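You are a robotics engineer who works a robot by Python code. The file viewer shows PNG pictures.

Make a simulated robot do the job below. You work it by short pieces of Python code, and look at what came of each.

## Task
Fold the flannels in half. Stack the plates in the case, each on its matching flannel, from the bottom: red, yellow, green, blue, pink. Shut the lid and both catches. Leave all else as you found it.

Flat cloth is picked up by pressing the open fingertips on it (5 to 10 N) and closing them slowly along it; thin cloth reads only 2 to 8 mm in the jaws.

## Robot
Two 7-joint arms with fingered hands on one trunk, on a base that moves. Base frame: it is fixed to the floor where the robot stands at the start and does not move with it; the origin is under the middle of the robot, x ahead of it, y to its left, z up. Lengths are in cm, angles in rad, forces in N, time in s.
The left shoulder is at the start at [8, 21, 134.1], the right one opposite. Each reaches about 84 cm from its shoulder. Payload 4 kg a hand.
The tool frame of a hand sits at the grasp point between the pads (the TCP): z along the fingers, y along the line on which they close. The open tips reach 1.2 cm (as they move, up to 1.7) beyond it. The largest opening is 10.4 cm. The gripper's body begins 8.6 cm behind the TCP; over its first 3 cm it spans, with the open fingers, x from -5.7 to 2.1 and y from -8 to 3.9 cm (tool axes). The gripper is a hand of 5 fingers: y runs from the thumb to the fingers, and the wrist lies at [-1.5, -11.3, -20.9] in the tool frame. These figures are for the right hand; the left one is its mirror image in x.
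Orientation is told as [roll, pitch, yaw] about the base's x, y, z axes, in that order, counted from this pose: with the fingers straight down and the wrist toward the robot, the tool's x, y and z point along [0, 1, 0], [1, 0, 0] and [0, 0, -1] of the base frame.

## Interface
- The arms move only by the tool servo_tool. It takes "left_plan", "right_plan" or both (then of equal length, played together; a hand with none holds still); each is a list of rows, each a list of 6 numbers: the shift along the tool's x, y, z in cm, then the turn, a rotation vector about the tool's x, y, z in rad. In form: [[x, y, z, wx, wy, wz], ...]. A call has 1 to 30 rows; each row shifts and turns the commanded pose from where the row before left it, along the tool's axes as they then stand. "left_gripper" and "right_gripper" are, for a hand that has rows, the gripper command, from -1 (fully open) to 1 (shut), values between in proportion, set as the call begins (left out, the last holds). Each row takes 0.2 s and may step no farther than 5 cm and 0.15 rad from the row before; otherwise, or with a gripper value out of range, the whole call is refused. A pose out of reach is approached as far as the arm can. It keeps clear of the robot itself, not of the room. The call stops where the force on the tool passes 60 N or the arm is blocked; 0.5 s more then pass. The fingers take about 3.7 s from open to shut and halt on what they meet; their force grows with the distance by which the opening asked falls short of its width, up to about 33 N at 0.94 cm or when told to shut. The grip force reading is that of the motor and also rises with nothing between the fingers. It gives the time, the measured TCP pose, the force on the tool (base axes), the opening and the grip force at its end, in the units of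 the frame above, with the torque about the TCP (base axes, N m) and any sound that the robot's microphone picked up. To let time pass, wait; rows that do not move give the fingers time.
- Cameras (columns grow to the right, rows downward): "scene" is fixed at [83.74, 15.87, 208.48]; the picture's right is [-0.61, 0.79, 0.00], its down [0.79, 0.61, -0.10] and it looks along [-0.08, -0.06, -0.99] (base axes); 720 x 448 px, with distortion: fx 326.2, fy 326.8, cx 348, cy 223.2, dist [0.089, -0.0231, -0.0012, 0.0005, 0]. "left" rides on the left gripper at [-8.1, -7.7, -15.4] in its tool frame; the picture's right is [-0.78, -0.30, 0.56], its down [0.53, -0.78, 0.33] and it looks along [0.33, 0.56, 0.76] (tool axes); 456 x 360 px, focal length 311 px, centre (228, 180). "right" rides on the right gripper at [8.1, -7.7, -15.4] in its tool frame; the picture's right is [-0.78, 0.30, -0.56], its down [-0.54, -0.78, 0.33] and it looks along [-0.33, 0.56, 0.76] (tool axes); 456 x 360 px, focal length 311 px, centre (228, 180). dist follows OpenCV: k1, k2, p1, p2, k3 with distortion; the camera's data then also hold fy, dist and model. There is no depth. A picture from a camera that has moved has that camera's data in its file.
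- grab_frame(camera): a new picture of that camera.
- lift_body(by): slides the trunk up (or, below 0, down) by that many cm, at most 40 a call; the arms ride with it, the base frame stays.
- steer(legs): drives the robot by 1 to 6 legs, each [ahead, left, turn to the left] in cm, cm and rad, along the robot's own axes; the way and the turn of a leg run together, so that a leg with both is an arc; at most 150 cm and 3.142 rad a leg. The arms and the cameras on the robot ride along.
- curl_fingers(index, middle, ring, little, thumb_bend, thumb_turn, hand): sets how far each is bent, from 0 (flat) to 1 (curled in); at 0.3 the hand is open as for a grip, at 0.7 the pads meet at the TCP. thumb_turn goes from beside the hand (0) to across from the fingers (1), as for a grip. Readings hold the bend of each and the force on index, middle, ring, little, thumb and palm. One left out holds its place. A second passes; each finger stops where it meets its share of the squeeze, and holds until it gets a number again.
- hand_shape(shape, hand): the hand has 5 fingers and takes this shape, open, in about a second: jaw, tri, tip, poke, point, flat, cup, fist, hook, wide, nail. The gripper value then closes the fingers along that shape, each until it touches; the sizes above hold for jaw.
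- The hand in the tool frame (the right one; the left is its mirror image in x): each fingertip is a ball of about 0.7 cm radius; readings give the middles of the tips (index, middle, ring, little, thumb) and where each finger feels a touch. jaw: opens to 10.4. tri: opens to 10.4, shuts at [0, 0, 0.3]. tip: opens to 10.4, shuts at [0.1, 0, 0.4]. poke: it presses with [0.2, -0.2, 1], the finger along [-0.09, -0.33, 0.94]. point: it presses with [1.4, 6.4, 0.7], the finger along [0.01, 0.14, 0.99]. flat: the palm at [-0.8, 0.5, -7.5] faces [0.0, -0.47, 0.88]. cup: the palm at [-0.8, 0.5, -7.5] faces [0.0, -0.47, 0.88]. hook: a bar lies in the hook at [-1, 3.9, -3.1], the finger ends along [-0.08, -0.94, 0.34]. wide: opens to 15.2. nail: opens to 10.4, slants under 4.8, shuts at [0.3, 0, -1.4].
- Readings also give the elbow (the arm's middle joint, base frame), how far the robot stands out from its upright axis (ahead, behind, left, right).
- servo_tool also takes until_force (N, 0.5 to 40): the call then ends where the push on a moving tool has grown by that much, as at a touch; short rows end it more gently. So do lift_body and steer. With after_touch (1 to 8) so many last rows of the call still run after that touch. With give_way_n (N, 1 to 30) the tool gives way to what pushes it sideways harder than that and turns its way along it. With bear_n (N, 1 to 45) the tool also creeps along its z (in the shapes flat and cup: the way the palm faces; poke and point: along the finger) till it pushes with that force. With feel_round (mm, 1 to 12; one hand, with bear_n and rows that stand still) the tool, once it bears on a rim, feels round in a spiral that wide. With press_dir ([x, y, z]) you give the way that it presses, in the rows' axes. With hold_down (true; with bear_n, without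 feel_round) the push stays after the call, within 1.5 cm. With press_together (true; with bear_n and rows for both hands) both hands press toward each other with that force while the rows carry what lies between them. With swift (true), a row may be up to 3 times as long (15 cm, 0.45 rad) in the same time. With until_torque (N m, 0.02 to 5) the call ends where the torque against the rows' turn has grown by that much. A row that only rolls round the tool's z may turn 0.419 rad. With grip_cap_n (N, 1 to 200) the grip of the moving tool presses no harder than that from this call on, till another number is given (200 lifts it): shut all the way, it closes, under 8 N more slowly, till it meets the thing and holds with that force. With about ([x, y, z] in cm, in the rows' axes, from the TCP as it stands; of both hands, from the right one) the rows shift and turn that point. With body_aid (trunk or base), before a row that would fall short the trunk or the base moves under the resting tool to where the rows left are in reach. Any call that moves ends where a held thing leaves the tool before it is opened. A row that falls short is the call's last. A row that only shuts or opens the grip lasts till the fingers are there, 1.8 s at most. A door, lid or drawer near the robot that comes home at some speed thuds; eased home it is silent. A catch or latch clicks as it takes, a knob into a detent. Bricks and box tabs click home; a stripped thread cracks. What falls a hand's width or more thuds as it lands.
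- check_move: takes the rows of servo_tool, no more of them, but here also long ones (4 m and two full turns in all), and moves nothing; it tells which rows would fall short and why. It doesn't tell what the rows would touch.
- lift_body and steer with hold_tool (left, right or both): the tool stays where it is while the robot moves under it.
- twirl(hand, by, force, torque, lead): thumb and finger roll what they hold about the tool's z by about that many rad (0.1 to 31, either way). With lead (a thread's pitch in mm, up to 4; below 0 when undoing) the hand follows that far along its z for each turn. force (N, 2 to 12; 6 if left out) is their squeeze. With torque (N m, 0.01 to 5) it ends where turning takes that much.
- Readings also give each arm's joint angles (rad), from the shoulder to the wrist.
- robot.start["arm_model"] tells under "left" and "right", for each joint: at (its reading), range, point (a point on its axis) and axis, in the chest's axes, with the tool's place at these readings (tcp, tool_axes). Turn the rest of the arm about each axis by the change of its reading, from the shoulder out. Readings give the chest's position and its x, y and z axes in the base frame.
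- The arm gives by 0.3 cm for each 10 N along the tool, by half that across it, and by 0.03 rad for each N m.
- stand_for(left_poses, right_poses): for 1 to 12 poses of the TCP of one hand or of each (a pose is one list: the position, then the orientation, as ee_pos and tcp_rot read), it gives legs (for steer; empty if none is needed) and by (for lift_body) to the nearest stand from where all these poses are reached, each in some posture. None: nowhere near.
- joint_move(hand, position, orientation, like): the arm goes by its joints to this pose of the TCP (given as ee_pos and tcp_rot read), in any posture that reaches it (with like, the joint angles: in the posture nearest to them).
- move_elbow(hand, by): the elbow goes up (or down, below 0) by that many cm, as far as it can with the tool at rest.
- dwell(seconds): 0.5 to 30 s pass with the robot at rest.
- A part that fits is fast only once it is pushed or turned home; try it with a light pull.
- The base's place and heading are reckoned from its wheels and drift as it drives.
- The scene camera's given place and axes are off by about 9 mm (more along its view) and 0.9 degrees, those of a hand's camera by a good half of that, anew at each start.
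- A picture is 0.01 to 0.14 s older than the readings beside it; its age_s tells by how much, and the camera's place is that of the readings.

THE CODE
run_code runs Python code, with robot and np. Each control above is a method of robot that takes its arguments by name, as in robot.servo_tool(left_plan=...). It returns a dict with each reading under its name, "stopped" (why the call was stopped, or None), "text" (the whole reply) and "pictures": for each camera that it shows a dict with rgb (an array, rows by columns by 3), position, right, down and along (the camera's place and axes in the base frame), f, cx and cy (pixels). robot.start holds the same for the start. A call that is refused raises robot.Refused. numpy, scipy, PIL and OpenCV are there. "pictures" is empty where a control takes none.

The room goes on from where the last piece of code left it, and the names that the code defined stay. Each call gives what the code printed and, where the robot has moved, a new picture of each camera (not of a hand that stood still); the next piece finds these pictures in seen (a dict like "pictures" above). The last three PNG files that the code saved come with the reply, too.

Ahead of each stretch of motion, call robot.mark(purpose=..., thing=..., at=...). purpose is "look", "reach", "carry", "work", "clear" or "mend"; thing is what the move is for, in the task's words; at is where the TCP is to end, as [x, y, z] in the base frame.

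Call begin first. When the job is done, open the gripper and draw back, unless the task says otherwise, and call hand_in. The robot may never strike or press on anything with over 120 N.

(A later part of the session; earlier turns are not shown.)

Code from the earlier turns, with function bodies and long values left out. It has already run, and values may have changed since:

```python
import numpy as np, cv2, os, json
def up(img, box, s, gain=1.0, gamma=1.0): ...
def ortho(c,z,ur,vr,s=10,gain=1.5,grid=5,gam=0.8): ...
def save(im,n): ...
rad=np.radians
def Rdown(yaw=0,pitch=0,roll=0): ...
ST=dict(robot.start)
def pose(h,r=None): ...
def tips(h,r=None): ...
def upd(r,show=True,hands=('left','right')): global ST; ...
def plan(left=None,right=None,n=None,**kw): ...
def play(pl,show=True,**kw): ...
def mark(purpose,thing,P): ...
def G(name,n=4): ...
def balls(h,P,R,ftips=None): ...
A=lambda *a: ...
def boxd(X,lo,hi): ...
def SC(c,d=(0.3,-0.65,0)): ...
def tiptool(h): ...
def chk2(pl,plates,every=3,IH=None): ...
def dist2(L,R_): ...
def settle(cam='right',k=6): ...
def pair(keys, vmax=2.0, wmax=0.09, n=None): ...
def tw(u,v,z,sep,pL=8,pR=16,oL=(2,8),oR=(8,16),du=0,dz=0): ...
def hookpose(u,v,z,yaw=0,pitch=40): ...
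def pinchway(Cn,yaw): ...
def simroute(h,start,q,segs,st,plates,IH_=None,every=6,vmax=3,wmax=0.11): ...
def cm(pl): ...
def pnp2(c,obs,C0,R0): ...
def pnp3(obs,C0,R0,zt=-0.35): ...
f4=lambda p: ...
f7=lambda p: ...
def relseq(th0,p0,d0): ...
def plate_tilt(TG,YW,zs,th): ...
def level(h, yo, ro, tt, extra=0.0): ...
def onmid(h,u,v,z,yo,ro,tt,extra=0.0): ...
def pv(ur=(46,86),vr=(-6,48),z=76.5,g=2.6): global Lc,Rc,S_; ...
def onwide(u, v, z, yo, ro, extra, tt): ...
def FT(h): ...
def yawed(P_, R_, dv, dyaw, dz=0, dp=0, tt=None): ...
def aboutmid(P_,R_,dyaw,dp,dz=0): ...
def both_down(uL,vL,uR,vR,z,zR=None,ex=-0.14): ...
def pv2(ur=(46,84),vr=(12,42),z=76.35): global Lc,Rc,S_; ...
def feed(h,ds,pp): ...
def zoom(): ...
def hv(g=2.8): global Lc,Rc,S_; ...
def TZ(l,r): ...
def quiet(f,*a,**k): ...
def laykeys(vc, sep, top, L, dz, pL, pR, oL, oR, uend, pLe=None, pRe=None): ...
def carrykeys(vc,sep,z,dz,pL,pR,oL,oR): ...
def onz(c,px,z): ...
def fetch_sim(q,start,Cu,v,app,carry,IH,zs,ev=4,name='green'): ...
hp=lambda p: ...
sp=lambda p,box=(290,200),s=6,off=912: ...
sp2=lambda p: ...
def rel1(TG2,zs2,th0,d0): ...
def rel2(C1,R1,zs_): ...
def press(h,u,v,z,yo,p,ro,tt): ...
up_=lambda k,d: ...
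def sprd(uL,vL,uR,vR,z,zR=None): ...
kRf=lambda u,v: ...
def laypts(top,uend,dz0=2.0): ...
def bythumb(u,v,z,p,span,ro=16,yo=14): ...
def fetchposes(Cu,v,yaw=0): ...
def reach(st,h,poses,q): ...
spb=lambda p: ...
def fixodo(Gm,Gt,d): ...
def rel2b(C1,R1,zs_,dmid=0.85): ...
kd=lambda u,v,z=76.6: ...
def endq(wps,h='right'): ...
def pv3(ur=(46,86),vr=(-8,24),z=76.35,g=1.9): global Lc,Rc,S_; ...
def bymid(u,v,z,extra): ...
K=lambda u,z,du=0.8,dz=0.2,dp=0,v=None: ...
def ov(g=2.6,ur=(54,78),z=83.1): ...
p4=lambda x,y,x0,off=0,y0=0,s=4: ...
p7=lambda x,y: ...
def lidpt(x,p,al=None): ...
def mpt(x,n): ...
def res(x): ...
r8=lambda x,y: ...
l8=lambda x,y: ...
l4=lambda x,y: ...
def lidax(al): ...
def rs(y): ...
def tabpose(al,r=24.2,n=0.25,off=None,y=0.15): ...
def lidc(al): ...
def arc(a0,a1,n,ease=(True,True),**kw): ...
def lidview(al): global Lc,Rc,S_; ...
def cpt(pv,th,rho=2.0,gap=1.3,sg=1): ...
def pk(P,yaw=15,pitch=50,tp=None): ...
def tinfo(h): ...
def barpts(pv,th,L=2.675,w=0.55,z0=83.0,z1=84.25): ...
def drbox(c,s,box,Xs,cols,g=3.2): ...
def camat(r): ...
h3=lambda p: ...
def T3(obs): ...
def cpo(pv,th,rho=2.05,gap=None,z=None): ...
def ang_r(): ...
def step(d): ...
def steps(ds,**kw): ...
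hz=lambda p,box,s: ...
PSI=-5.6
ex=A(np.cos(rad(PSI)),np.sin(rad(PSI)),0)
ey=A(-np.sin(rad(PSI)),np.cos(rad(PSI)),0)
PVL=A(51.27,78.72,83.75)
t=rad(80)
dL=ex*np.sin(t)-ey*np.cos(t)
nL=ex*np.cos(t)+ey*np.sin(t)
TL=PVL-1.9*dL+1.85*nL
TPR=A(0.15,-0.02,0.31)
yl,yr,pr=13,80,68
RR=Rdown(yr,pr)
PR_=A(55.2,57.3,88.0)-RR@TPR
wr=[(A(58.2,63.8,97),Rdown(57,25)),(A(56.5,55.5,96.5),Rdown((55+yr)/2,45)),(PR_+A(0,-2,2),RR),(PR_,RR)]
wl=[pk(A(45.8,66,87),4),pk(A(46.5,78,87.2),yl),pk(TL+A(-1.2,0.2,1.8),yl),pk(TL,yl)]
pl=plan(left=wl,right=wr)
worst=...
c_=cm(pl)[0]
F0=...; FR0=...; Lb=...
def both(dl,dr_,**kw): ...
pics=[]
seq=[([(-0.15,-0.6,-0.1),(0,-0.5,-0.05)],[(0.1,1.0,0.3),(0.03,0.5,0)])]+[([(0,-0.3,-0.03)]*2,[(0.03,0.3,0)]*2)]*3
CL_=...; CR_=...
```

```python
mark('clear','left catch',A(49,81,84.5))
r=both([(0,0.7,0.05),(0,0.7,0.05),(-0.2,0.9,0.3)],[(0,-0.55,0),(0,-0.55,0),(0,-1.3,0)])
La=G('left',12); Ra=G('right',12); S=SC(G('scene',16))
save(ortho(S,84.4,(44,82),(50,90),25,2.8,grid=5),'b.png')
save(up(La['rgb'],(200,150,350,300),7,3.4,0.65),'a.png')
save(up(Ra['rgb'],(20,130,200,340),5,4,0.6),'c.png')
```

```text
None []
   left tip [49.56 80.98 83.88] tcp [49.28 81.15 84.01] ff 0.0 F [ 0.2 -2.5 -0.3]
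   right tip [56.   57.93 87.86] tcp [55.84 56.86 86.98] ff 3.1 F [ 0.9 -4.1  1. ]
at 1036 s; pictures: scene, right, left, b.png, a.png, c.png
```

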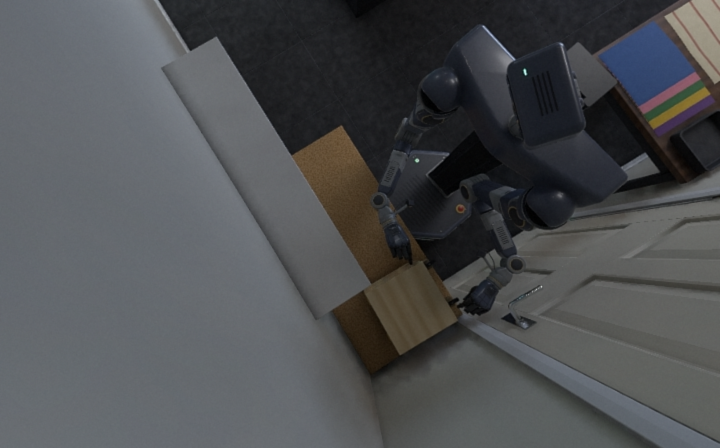

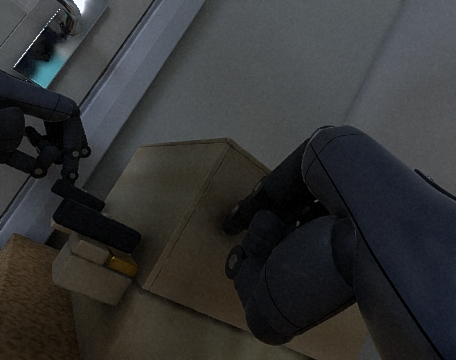

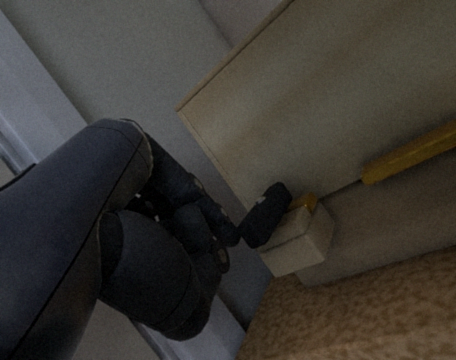

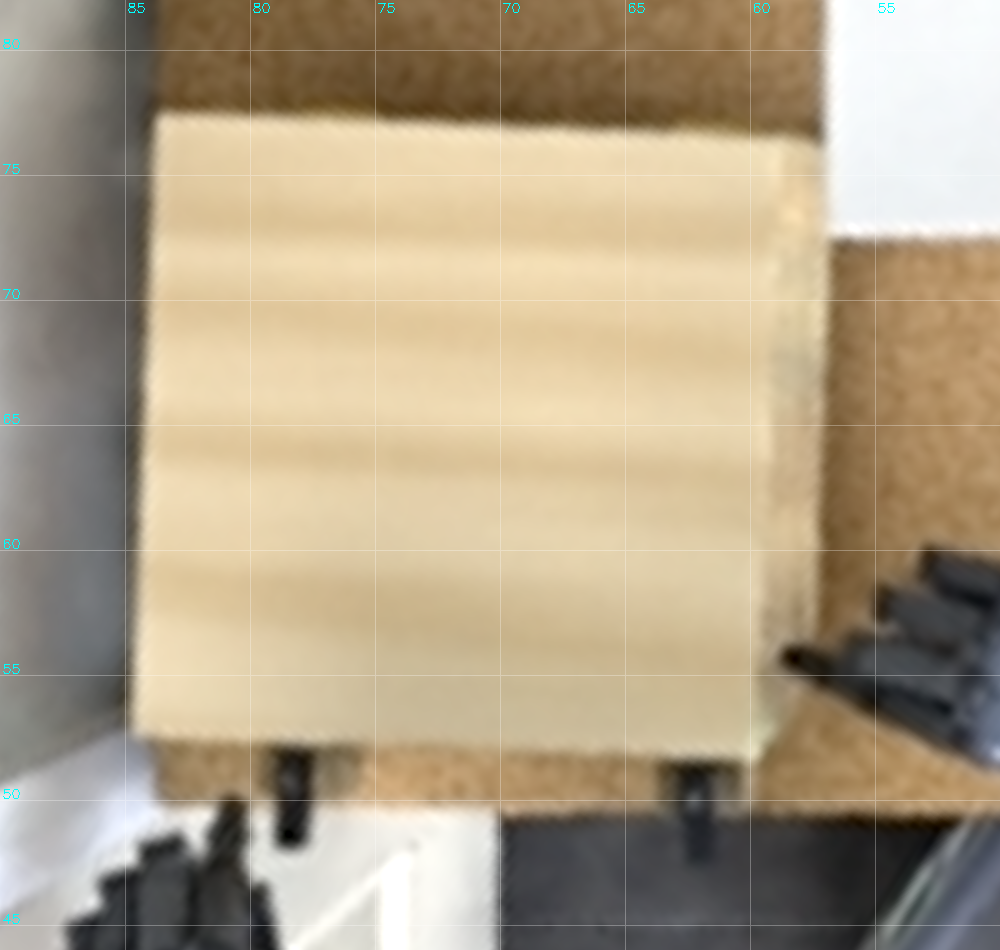

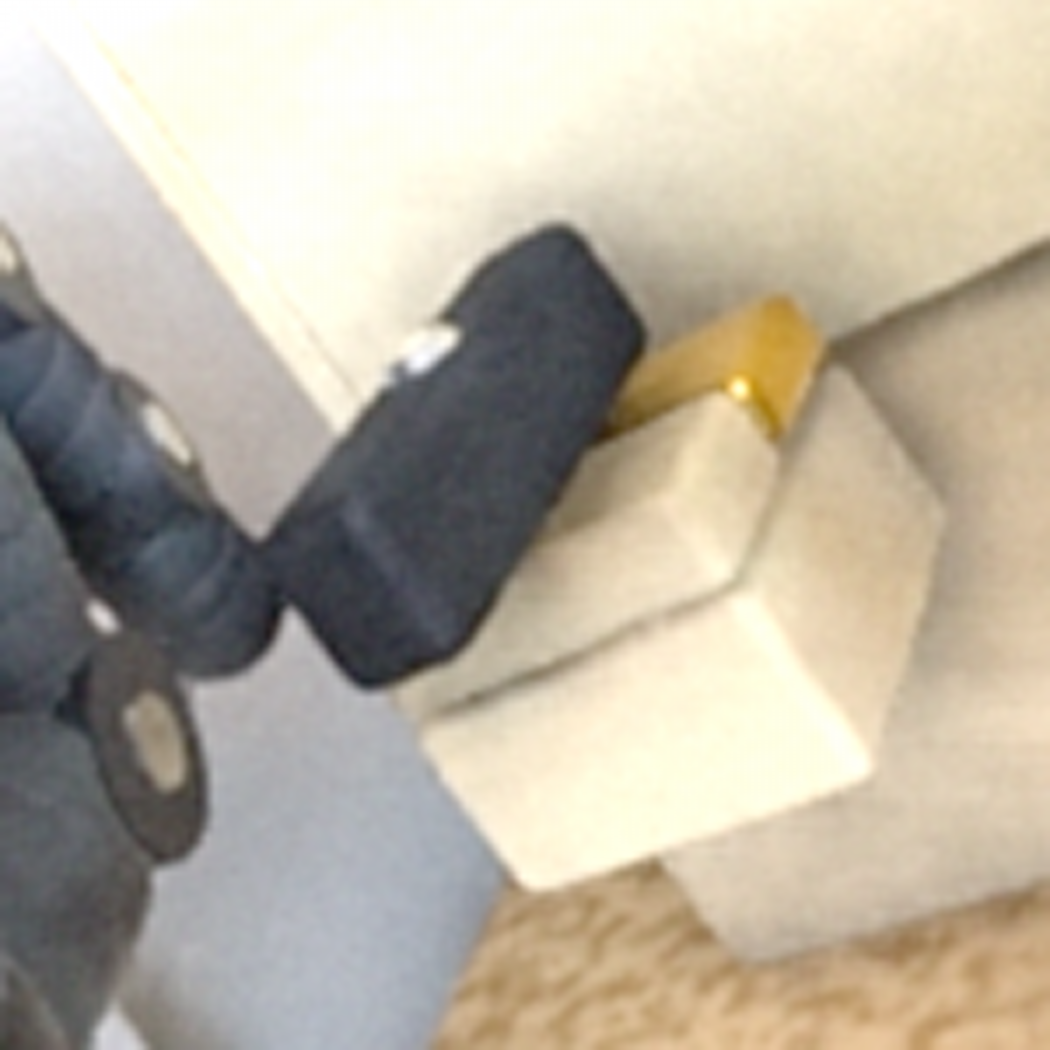

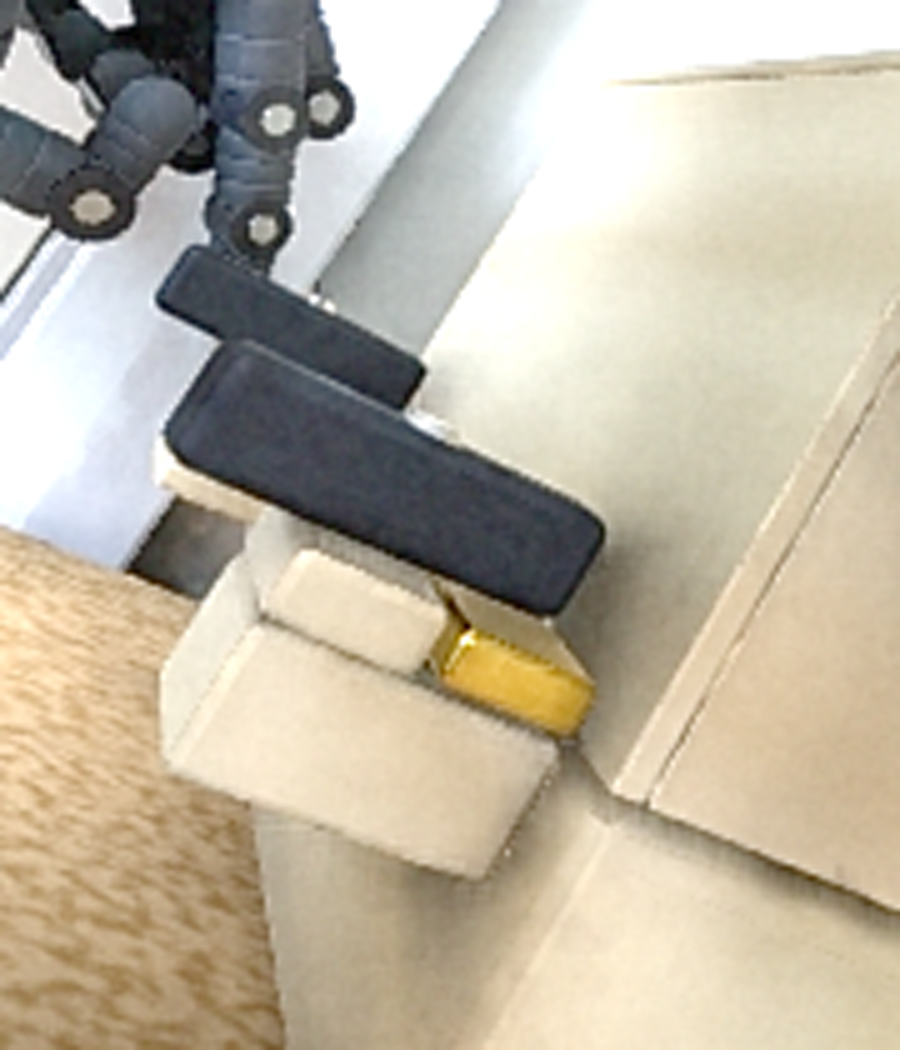

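```python
save(ortho(S,84.35,(45,55),(57,84),45,3.6,grid=1),'b.png')
print('left screw',onz(La,hz((422,347),(200,150),7),84.42))
print('right bar outer/inner', [T for T in (onz(Ra,hz((430,425),(20,130),5),84.42),)])
print(ST['right_bend'],tiptool('right')[0],ST['left_bend'],tiptool('left')[0])
for yr,pr in ((70,62),(60,60),(78,62)):
    RR=Rdown(yr,pr); PR_=A(48.0,60.3,83.8)-RR@TPR
    pl=plan(right=[(A(54,55.6,87.2),Rdown((80+yr)/2,65)),(A(49,56.5,86),RR),(PR_,RR)])
    full={'right':pl['right']+[(PR_+A(0,1.5,0),RR)]}
    print(yr,pr,len(pl['right']),cm(full)[0][:200]); print(chk2(full,{},2))
```

```text
left screw [51.45 78.75 84.42]
right bar outer/inner [array([50.09, 62.89, 84.42])]
[0.59, 0.93, 0.95, 0.96, 1.0, 1.0] [0.06 1.24 0.64] [0.71, 0.93, 0.95, 0.96, 1.0, 1.0] [-0.22  0.05  0.26]
70 62 6 every row is in reach
 0  r [55.1 56.2 87.1] q[ 0.9 -0.  -1.3  1.6  1.8 -0.9 -1.7] 2.6 k1#7 | apart 17.9
 1  r [53.3 55.6 87.2] q[ 1.  -0.4 -1.1  1.7  1.5 -1.1 -1.7] 2.3 k1#7 | apart 11.3
 2  r [50.5 56.  86.6] q[ 0.9 -0.5 -1.   1.8  1.4 -1.1 -1.8] 1.7 k1#7 | apart 9.6
 3  r [48.5 57.3 85.4] q[ 0.8 -0.6 -0.9  1.8  1.4 -1.1 -1.9] 0.1 k1#7 | apart 8.0
 4  r [48.1 59.1 84.4] q[ 0.9 -0.6 -1.   1.7  1.4 -1.  -1.9] -0.4 k1#7 | apart 7.1
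 5  r [48.1 60.  84. ] q[ 0.9 -0.6 -1.   1.7  1.4 -1.  -2. ] -0.4 k1#7 | apart 6.7
 6  r [48.1 61.5 84. ] q[ 0.9 -0.6 -1.   1.6  1.4 -1.  -2. ] -0.4 k1#7 | apart 5.9
-0.431790145306609
60 60 6 every row is in reach
 0  r [55.6 56.3 87.1] q[ 0.9  0.  -1.3  1.6  1.9 -0.8 -1.8] 2.7 k1#7 | apart 18.0
 1  r [54.5 55.7 87.2] q[ 1.  -0.3 -1.2  1.7  1.5 -1.  -1.7] 2.6 k1#7 | apart 11.8
 2  r [51.8 55.8 86.9] q[ 0.9 -0.5 -0.9  1.8  1.4 -1.  -1.8] 2.0 k1#7 | apart 9.0
 3  r [48.9 56.6 85.9] q[ 0.8 -0.7 -0.8  1.8  1.4 -0.9 -2. ] 0.7 k1#7 | apart 6.5
 4  r [48.1 58.9 84.6] q[ 0.8 -0.8 -0.9  1.8  1.4 -0.9 -2.1] -0.6 k1#7 | apart 5.3
 5  r [48. 60. 84.] q[ 0.8 -0.8 -0.9  1.7  1.4 -0.9 -2.1] -0.5 k1#7 | apart 4.7
 6  r [48.  61.5 84. ] q[ 0.8 -0.8 -1.   1.7  1.4 -0.8 -2.1] -0.5 k1#7 | apart 3.8
-0.597368101144802
78 62 5 every row is in reach
 0  r [54.9 56.  87.1] q[ 0.9  0.  -1.3  1.6  1.9 -0.9 -1.7] 2.5 k1#7 | apart 18.3
 1  r [52.2 55.7 87. ] q[ 1.1 -0.3 -1.2  1.7  1.5 -1.2 -1.7] 2.1 k1#7 | apart 12.2
 2  r [48.9 56.6 85.9] q[ 0.9 -0.5 -1.   1.7  1.4 -1.2 -1.7] 0.7 k1#7 | apart 10.3
 3  r [48.2 58.9 84.6] q[ 0.9 -0.5 -1.   1.7  1.4 -1.1 -1.8] -0.3 k1#7 | apart 9.3
 4  r [48.1 60.  84. ] q[ 0.9 -0.5 -1.1  1.6  1.4 -1.1 -1.8] -0.3 k1#7 | apart 8.8
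 5  r [48.1 61.5 84. ] q[ 1.  -0.5 -1.2  1.6  1.4 -1.1 -1.8] -0.3 k1#7 | apart 8.3
-0.32467199249873535
at 1036 s; pictures: scene, b.png
```

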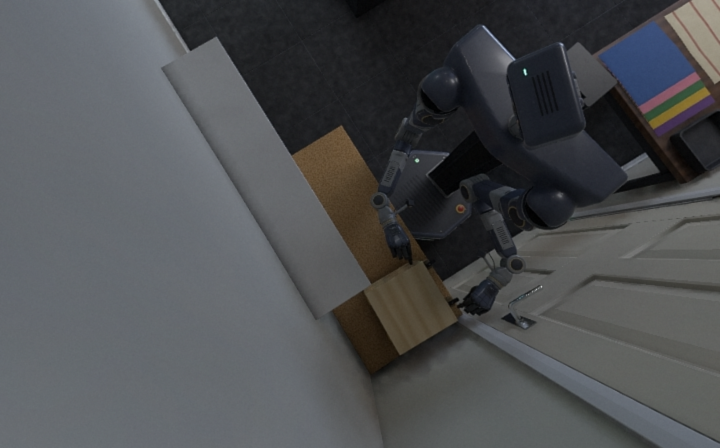

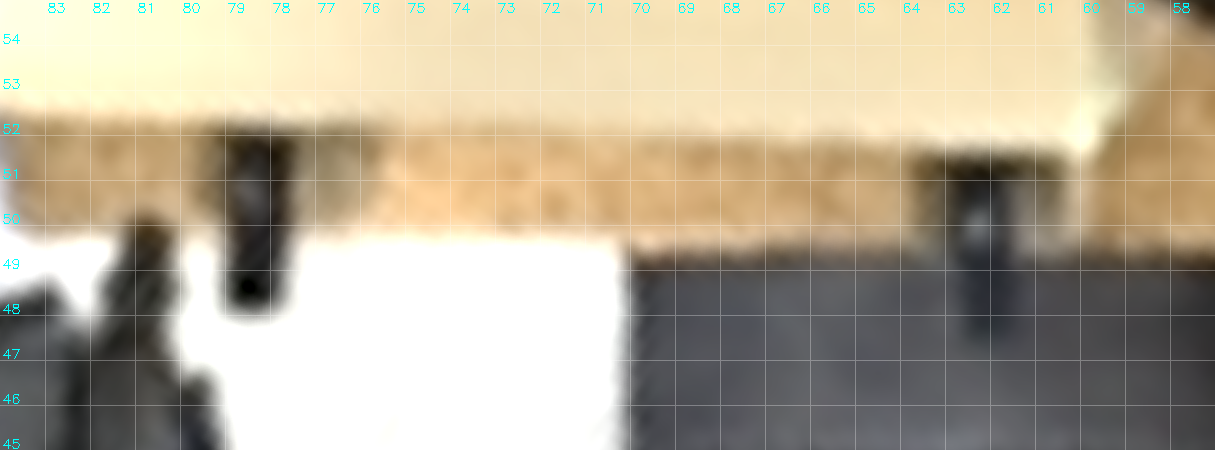

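```python
PSI=-2.5; ex=A(np.cos(rad(PSI)),np.sin(rad(PSI)),0); ey=A(-np.sin(rad(PSI)),np.cos(rad(PSI)),0)
PVL=A(50.75,78.38,83.75); PVR=A(50.0,62.27,83.75)
yr,pr=75,62
RR=Rdown(yr,pr); PR_=A(48.1,59.0,83.9)-RR@TPR
pl=plan(left=[pk(A(49.0,80.3,83.8),13)],right=[(A(54.5,55.3,87.2),Rdown(78,66)),(A(49.2,56,86),RR),(PR_,RR)])
c_=cm(pl)[0]; print(c_[:80]); w=chk2(pl,{},10)
if c_.startswith('every'):
    mark('reach','right catch',PR_)
    r=play(pl); F0=FT('left').copy(); FR0=FT('right').copy(); print(ST['right_bend'],tiptool('right')[0]); print(np.round(tips('left')[0],2),np.round(tips('right')[0],2))
    Lb=G('left',8); Rb=G('right',8); Sb=SC(G('scene',12))
    save(ortho(Sb,84.35,(45,55),(57,84),45,3.6,grid=1),'b.png')
    save(np.hstack([up(Lb['rgb'],(150,130,370,330),4,3.2,0.7),up(Rb['rgb'],(90,130,310,330),4,3.6,0.7)]),'a.png')
```

```text
every row is in reach
 0  l [49.2 81.1 84. ] q[ 1.3 -0.4 -0.1  2.   1.4 -1.1 -1.5] -1.0 k2#7 r [55.2 55.8 87.1] q[ 0.9  0.  -1.3  1.6  1.9 -0.9 -1.7] 2.7 k1#7 | apart 18.6
 1  l [49.1 80.9 84. ] q[ 1.3 -0.4 -0.1  2.   1.5 -1.1 -1.5] -0.9 k2#7 r [52.8 55.4 87. ] q[ 1.1 -0.3 -1.1  1.7  1.5 -1.2 -1.7] 2.4 k1#7 | apart 11.8
 2  l [48.9 80.7 84. ] q[ 1.3 -0.4 -0.1  2.   1.5 -1.1 -1.5] -0.7 k2#7 r [49.4 55.9 86.2] q[ 0.9 -0.5 -0.9  1.8  1.4 -1.2 -1.8] 1.3 k1#7 | apart 9.5
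 3  l [48.8 80.5 84. ] q[ 1.3 -0.4 -0.1  2.   1.5 -1.1 -1.5] -0.6 k2#7 r [48.3 57.7 84.7] q[ 0.9 -0.5 -1.   1.7  1.4 -1.1 -1.8] -0.4 k1#7 | apart 8.3
 4  l [48.7 80.4 84. ] q[ 1.3 -0.4 -0.1  2.   1.5 -1.1 -1.5] -0.5 k2#7 r [48.2 58.7 84.1] q[ 0.9 -0.5 -1.   1.7  1.4 -1.1 -1.9] -0.4 k1#7 | apart 7.8
t 1038.8 stopped None stand [ 16.65  38.53   8.04 112.79]
  | left joints allow a turn about the tool's z of: [4.887, -1.396]
  | right joints allow a turn about the tool's z of: [0.0, -5.236]
  | stops so far: 2, the hardest at 64 N
  left tcp [48.83 80.3  84.02] F [ 3.19 -1.19  0.1 ] gap 0.0 ff [0.0, 0.0, 0.0, 0.0, 0.0, 0.1] el [19.91 47.08 86.  ] q [ 1.29 -0.41 -0.07  2.    1.47 -1.15 -1.51]
  right tcp [47.94 58.86 83.97] F [ 1.76  0.73 -0.8 ] gap 0.0 ff [0.0, 0.0, 0.0, 0.0, 0.0, 0.0] el [15.36 24.68 86.  ] q [ 0.68 -0.43 -0.93  1.69  1.52 -0.97 -1.85]
[0.71, 0.93, 0.95, 0.96, 1.0, 1.0] [0.33 0.02 0.29]
[49.11 80.14 83.89] [47.69 59.2  83.85]
at 1039 s; pictures: scene, right, left, b.png, a.png
```

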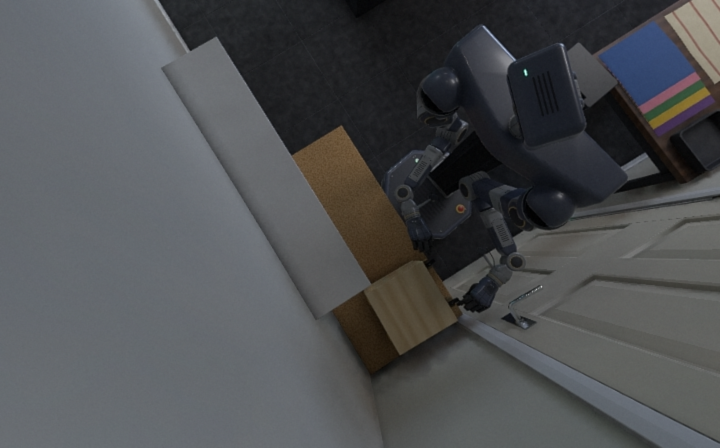

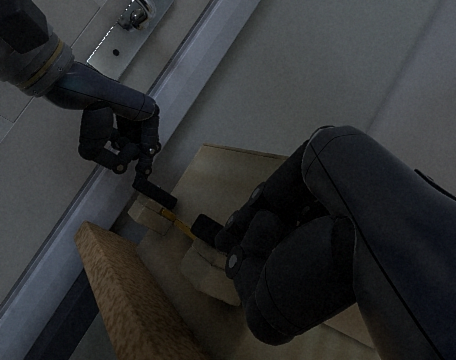

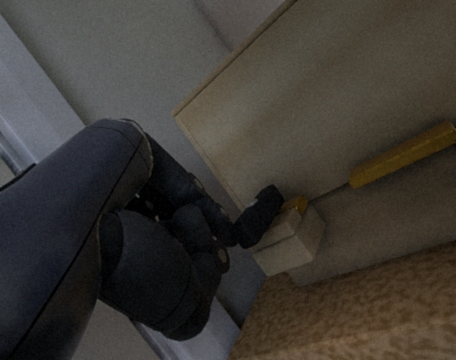

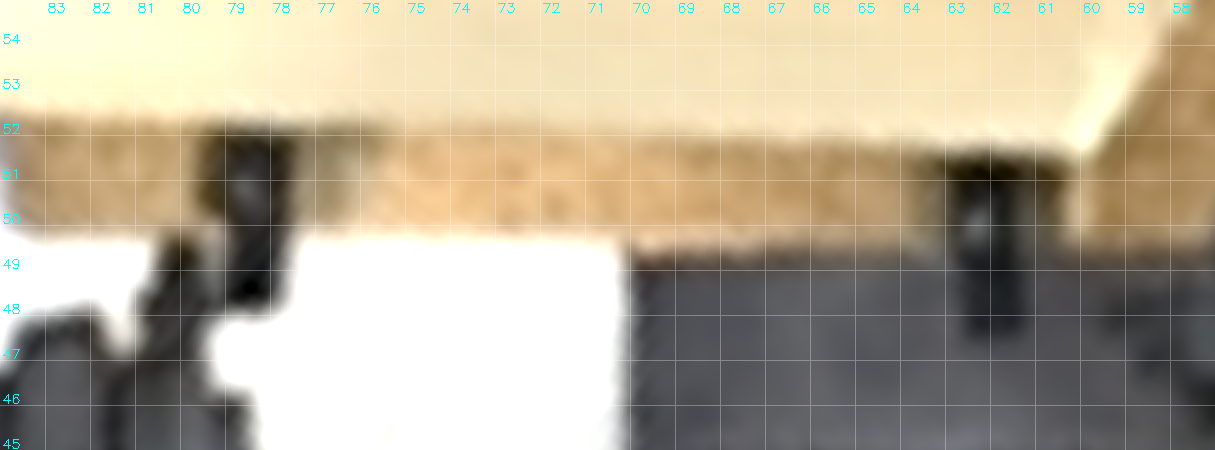

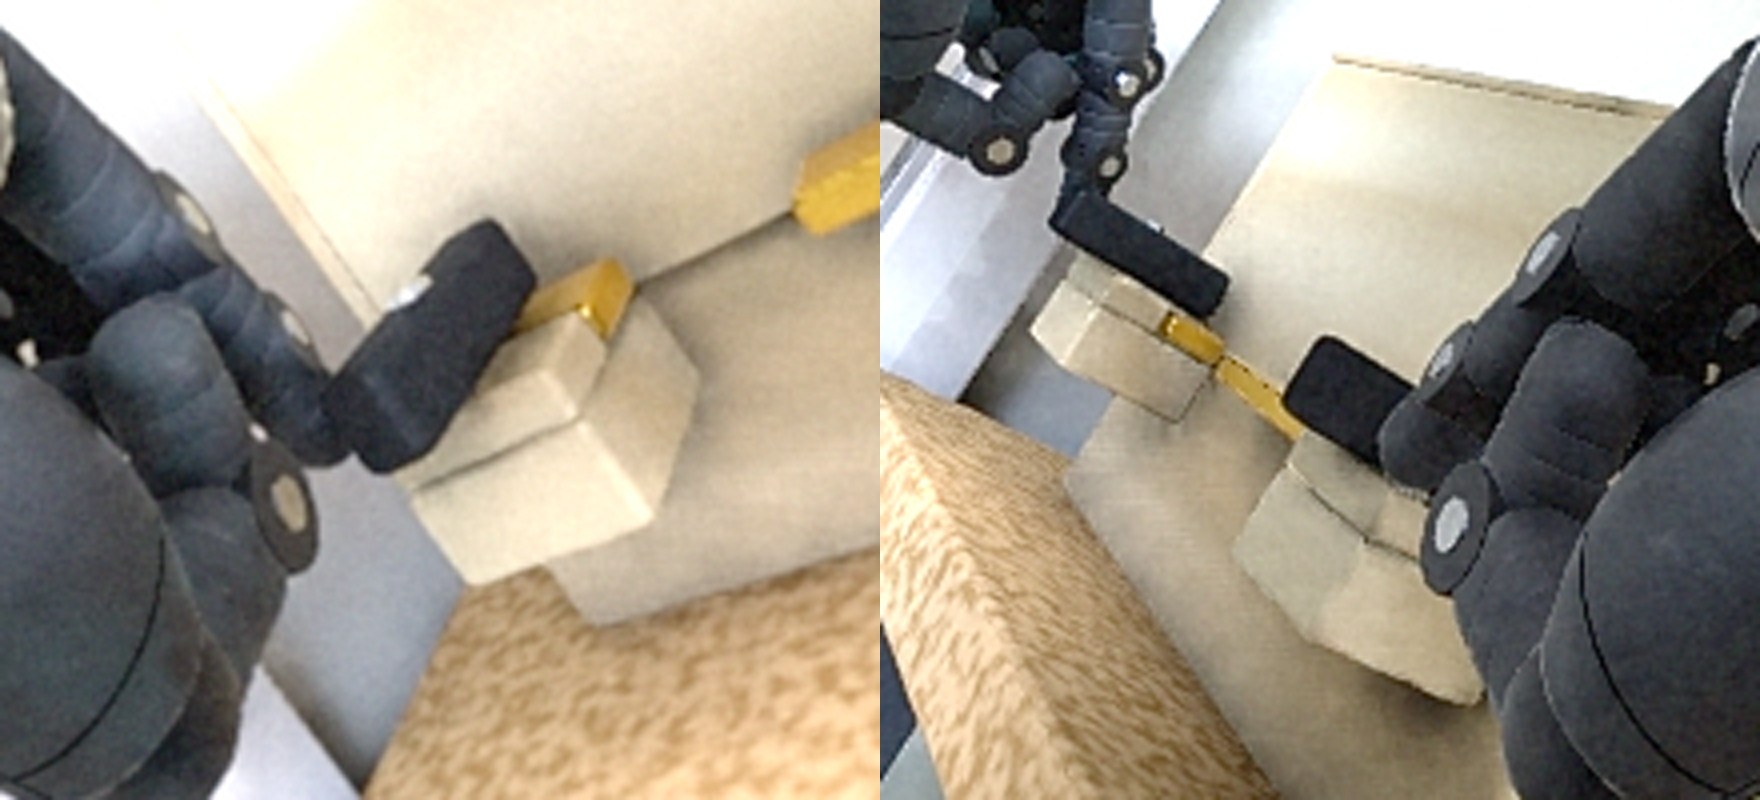

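```python
mark('work','right catch',A(48.4,61.2,84))
seq=[([(0,-0.2,-0.05),(0,-0.22,-0.05),(0,-0.35,0)],[(0.45,0.8,0),(0.1,0.7,0),(0.02,0.45,0.03)])]+[([(0,-0.3,0)],[(0.04,0.35,0.04)])]*4
pics=[]
for dl,dr_ in seq:
    r=both(dl,dr_); pics.append(G('right',2))
    f=ST['right_finger forces'][0]; T=tips('right')[0]
    if r['stopped'] or 'click' in r['text'] or f>27 or not(83.15<T[2]<84.3) or T[0]<47.6: break
Sa=SC(G('scene',12))
save(np.vstack([ortho(s_,84.35,(45,54),(57,84),45,3.6,grid=1) for s_ in(Sb,Sa)]),'b.png')
save(np.hstack([up(c['rgb'],(160,190,270,310),3,3.8,0.65) for c in [Rb]+pics]),'a.png')
```

```text
None []
   left tip [49.41 79.91 84.07] tcp [48.64 79.83 83.92] ff 5.6 F [-3.7  7.   1. ]
   right tip [48.34 60.78 83.77] tcp [48.6  60.67 84.13] ff 4.4 F [-0.1 -4.4  1.1]
None []
   left tip [49.28 79.91 83.99] tcp [48.66 79.79 83.92] ff 11.6 F [-0.5 12.4  1.6]
   right tip [48.37 60.82 83.77] tcp [48.66 60.81 84.19] ff 8.5 F [-1.3 -8.9  2.2]
None []
   left tip [49.33 79.69 84.06] tcp [48.62 79.75 83.93] ff 17.0 F [ 0.3 18.7  0.3]
   right tip [48.52 60.88 83.61] tcp [48.8  60.98 84.17] ff 15.3 F [ -2.4 -15.7   3.1]
None []
   left tip [49.24 79.69 84.1 ] tcp [48.59 79.81 83.94] ff 26.1 F [ 1.6 26.2  4.2]
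   right tip [48.39 60.92 83.8 ] tcp [48.87 61.16 84.35] ff 20.2 F [ -4.2 -20.8   2.9]
None ['heard: click']
   left tip [49.31 79.81 84.09] tcp [48.51 79.64 83.94] ff 26.6 F [ 1.6 28.3  1.2]
   right tip [48.34 61.08 83.73] tcp [48.86 61.45 84.46] ff 24.3 F [ -4.5 -24.    3.7]
at 1043 s; pictures: scene, right, left, b.png, a.png
```

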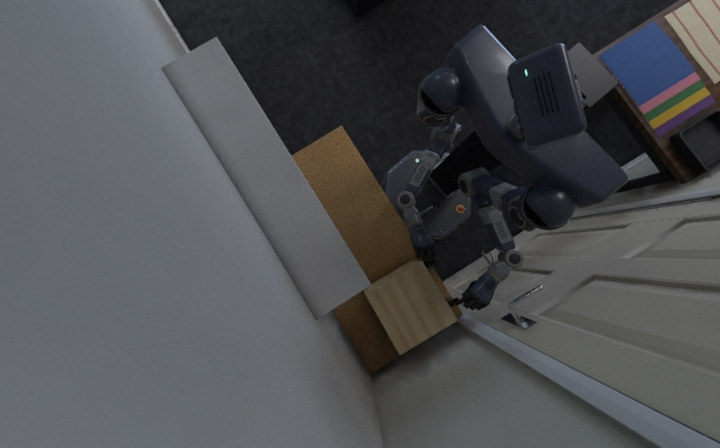

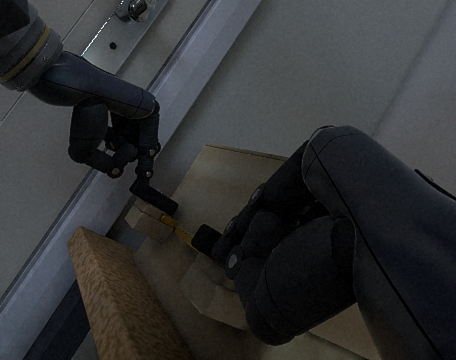

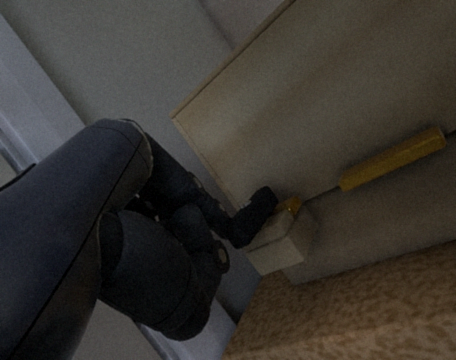

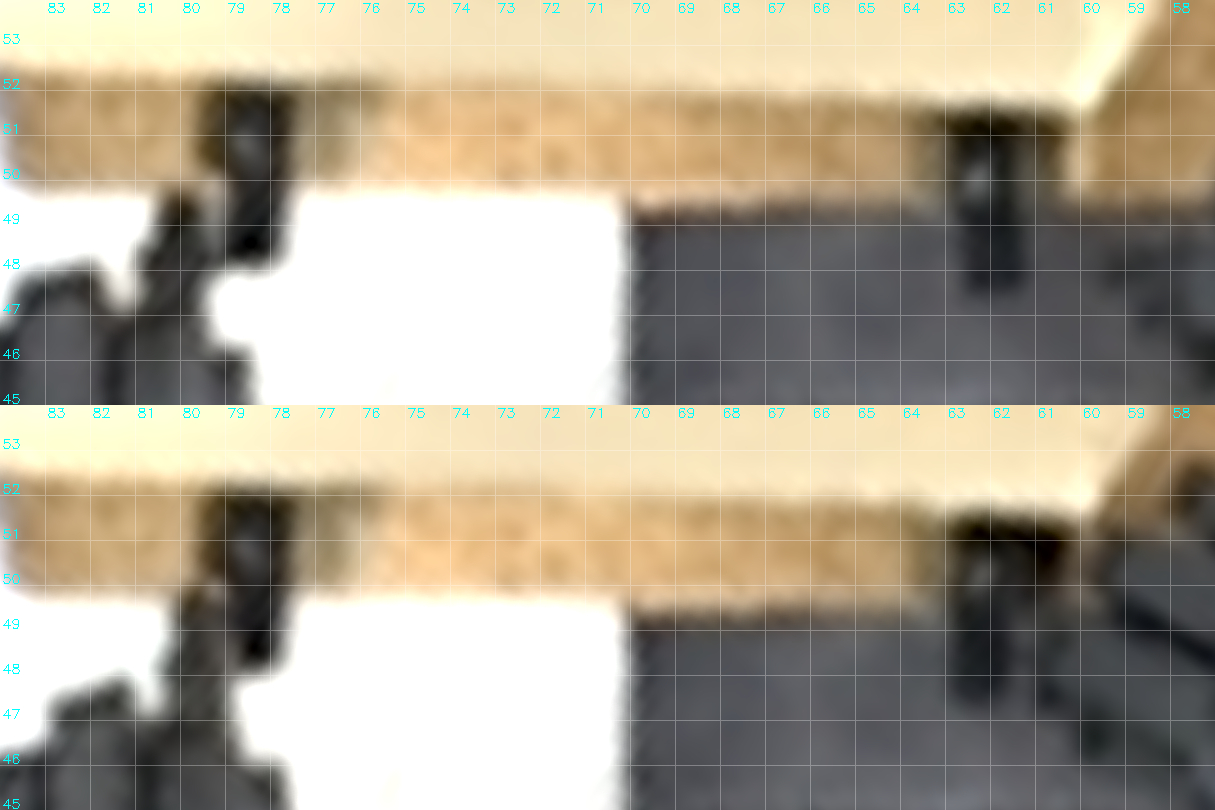

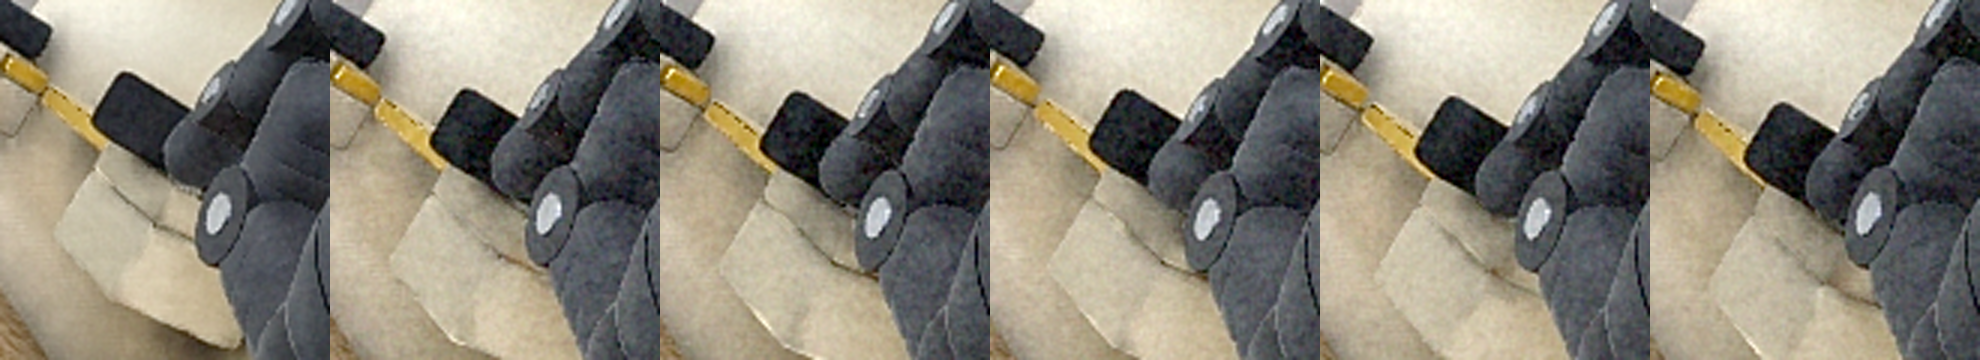

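```python
mark('clear','both catches',A(46.5,58,85))
r=both([(0,0.65,0.05),(0,0.65,0.05),(-0.3,0.9,0.2),(-1.8,0.3,1.2)],[(0,-0.5,0),(0,-0.5,0),(-0.3,-1.6,0),(-1.6,-1.8,0.8)])
La=G('left',12); Ra=G('right',12); Sa=SC(G('scene',20))
save(ortho(Sa,84.35,(45,54),(57,84),45,3.6,grid=1),'b.png')
save(np.hstack([up(La['rgb'],(170,130,456,330),3,3.2,0.7),up(Ra['rgb'],(60,130,310,330),3,3.6,0.7)]),'a.png')
```

```text
None []
   left tip [46.76 80.59 85.02] tcp [46.77 80.9  85.42] ff 0.0 F [-0.5 -1.3 -0.7]
   right tip [46.72 58.22 84.89] tcp [46.85 57.76 84.92] ff 0.1 F [-0.1  0.6  0.2]
at 1044 s; pictures: scene, right, left, b.png, a.png
```

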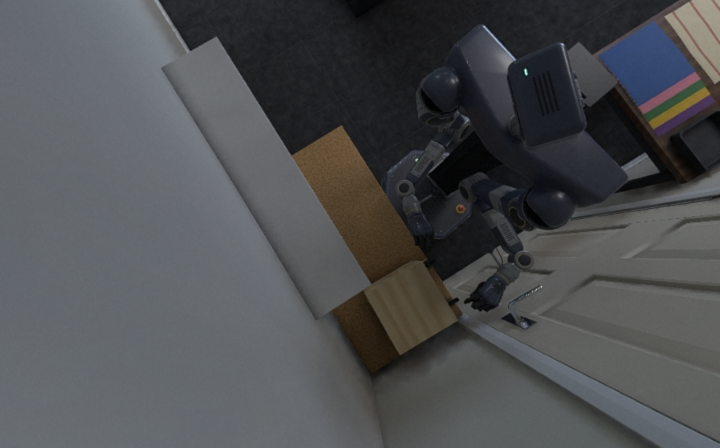

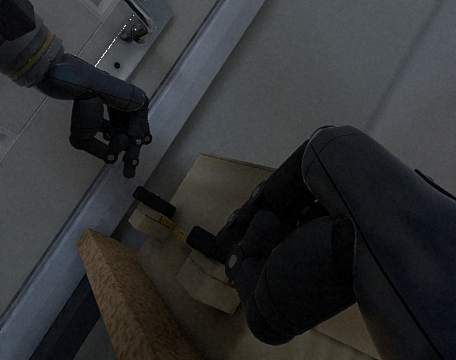

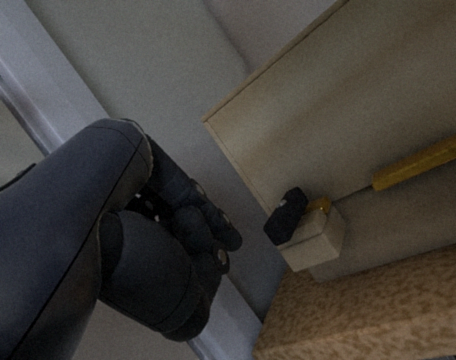

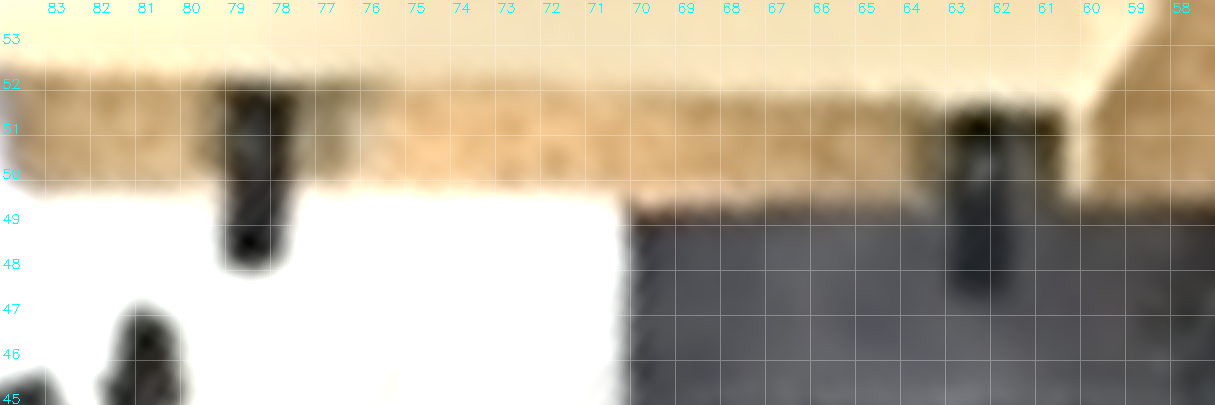

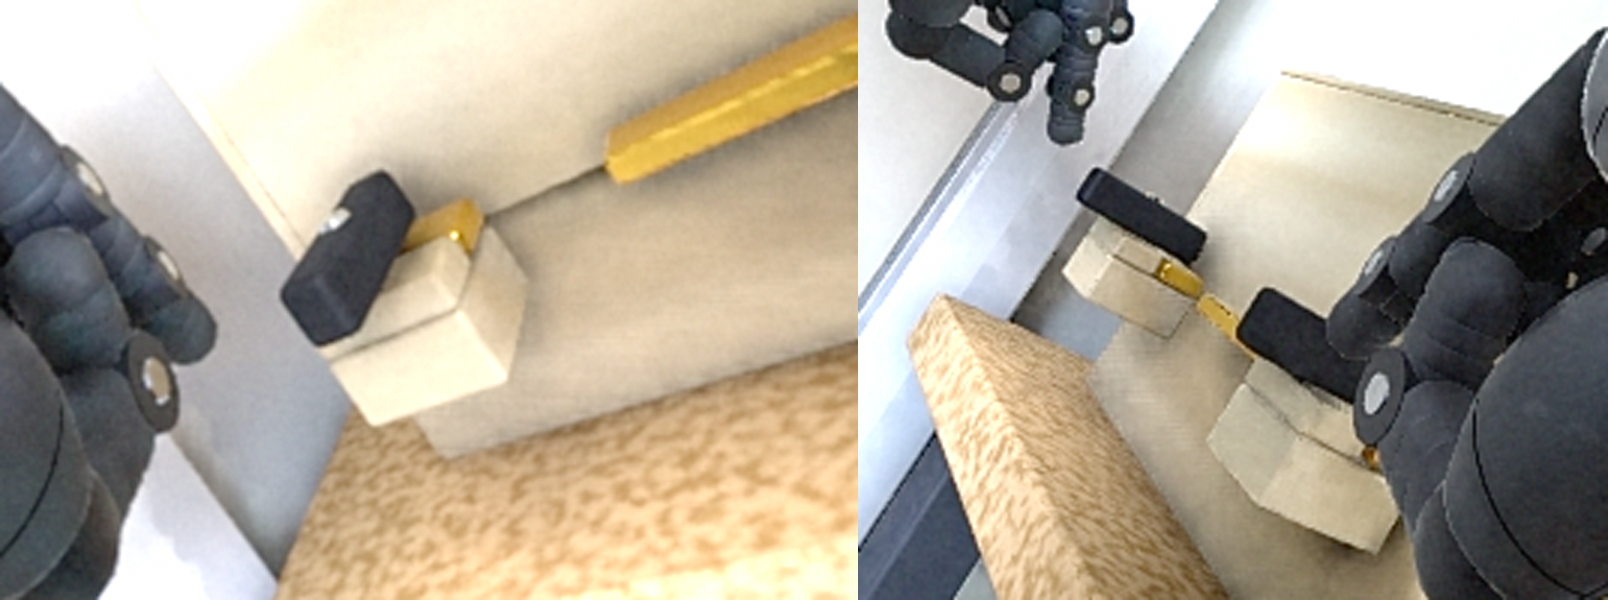

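```python
ok=False
for PL_,PR2 in ((A(42,72,97),A(50,42,95)),(A(43,73,97),A(52,42,95)),(A(44,73,98),A(54,42,95))):
    pl=plan(left=[(A(44.5,78,89),Rdown(8,50)),(PL_,Rdown(0,45))],right=[(A(47,53,88),Rdown(68,58)),(PR2,Rdown(48,45))])
    c_=cm(pl)[0]; print(c_[:150]); w=chk2(pl,{},3); print(w)
    if c_.startswith('every') and w>0.5: ok=True; break
print(ok)
if ok:
    mark('clear','case',PL_)
    r=play(pl,left_gripper=-1,right_gripper=-1)
    print(ST['left_shape'],ST['left_finger_gap'],ST['left_bend'],ST['right_shape'],ST['right_finger_gap'],ST['right_bend'])
```

```text
every row is in reach
 0  l [46.3 80.3 86.1] q[ 1.3 -0.4  0.   2.1  1.5 -1.3 -1.4] 2.3 k2#7 r [46.9 56.7 85.6] q[ 0.6 -0.5 -0.8  1.8  1.5 -1.  -1.8] 1.7 k1#7 | apart 8.3
 3  l [43.2 75.6 92.1] q[ 1.3 -0.4  0.2  2.3  1.5 -1.5 -1.2] 3.4 lever#5 r [47.8 48.2 91.1] q[ 0.5 -0.7 -0.6  2.2  1.1 -1.  -1.5] 10.4 k1#7 | apart 10.4
 6  l [42. 72. 97.] q[ 1.3 -0.3  0.2  2.5  1.6 -1.7 -1. ] 4.2 lever#5 r [50. 42. 95.] q[ 0.6 -0.7 -0.6  2.5  0.8 -1.  -1.1] 17.7 k1#7 | apart 16.1
1.657769306820117
True
t 1046.2 stopped None stand [ 16.65  38.53   8.04 112.91]
  | left joints allow a turn about the tool's z of: [0.524, 0.0]
  | right joints allow a turn about the tool's z of: [0.0, -5.585]
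  | stops so far: 2, the hardest at 64 N
  left tcp [41.98 71.94 96.99] F [ 2.39 -3.71  1.4 ] gap 0.0 ff [0.1, 0.0, 0.1, 0.1, 0.0, 0.0] el [21.32 50.17 84.7 ] q [ 1.32 -0.29  0.28  2.47  1.61 -1.73 -0.97]
  right tcp [49.93 42.01 95.05] F [1.22 0.75 0.1 ] gap 0.0 ff [0.0, 0.0, 0.0, 0.0, 0.0, 0.1] el [ 7.9  22.64 90.6 ] q [ 0.37 -0.68 -0.51  2.52  0.76 -0.89 -1.01]
poke 0.0 [0.71, 0.93, 0.95, 0.96, 1.0, 1.0] poke 0.0 [0.71, 0.93, 0.95, 0.96, 1.0, 1.0]
at 1046 s; pictures: scene, right, left
```

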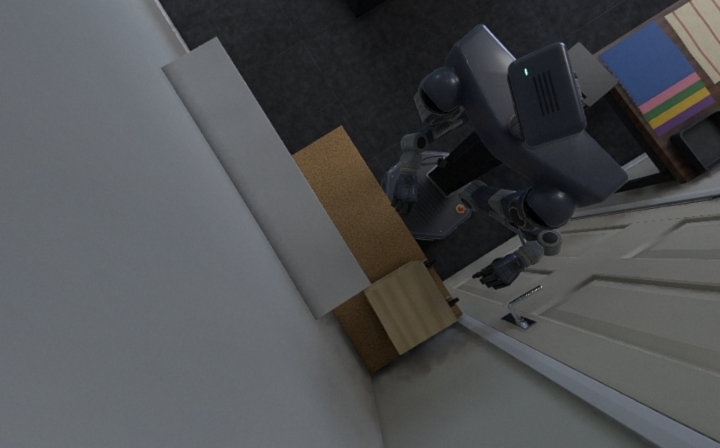

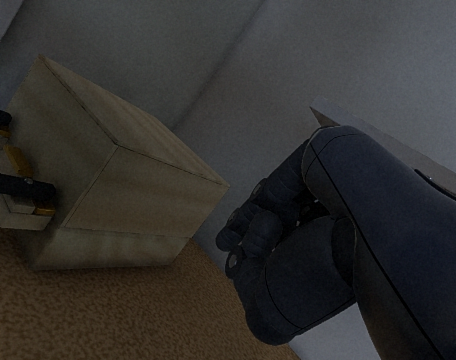

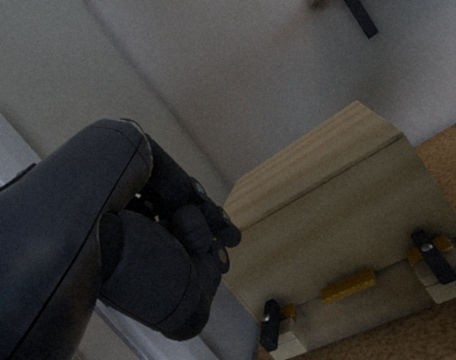

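```python
for h in('left','right'): upd(robot.hand_shape(shape='jaw',hand=h),False,(h,))
print(ST['left_finger_gap'],ST['right_finger_gap'],ST['left_finger forces'],ST['right_finger forces'])
La=G('left',12); Sa=G('scene',16)
save(ortho(La,84.25,(45,57),(56,84),40,3.4,grid=0,gam=0.7),'a.png')
s0=robot.start['pictures']['scene']['rgb']
save(np.vstack([up(np.array(x),(140,0,720,400),2,2.3,0.8) for x in(s0,Sa['rgb'])]),'b.png')
```

```text
9.82 9.67 [0.1, 0.0, 0.1, 0.1, 0.0, 0.1] [0.1, 0.1, 0.1, 0.0, 0.1, 0.1]
at 1048 s; pictures: scene, right, left, a.png, b.png
```

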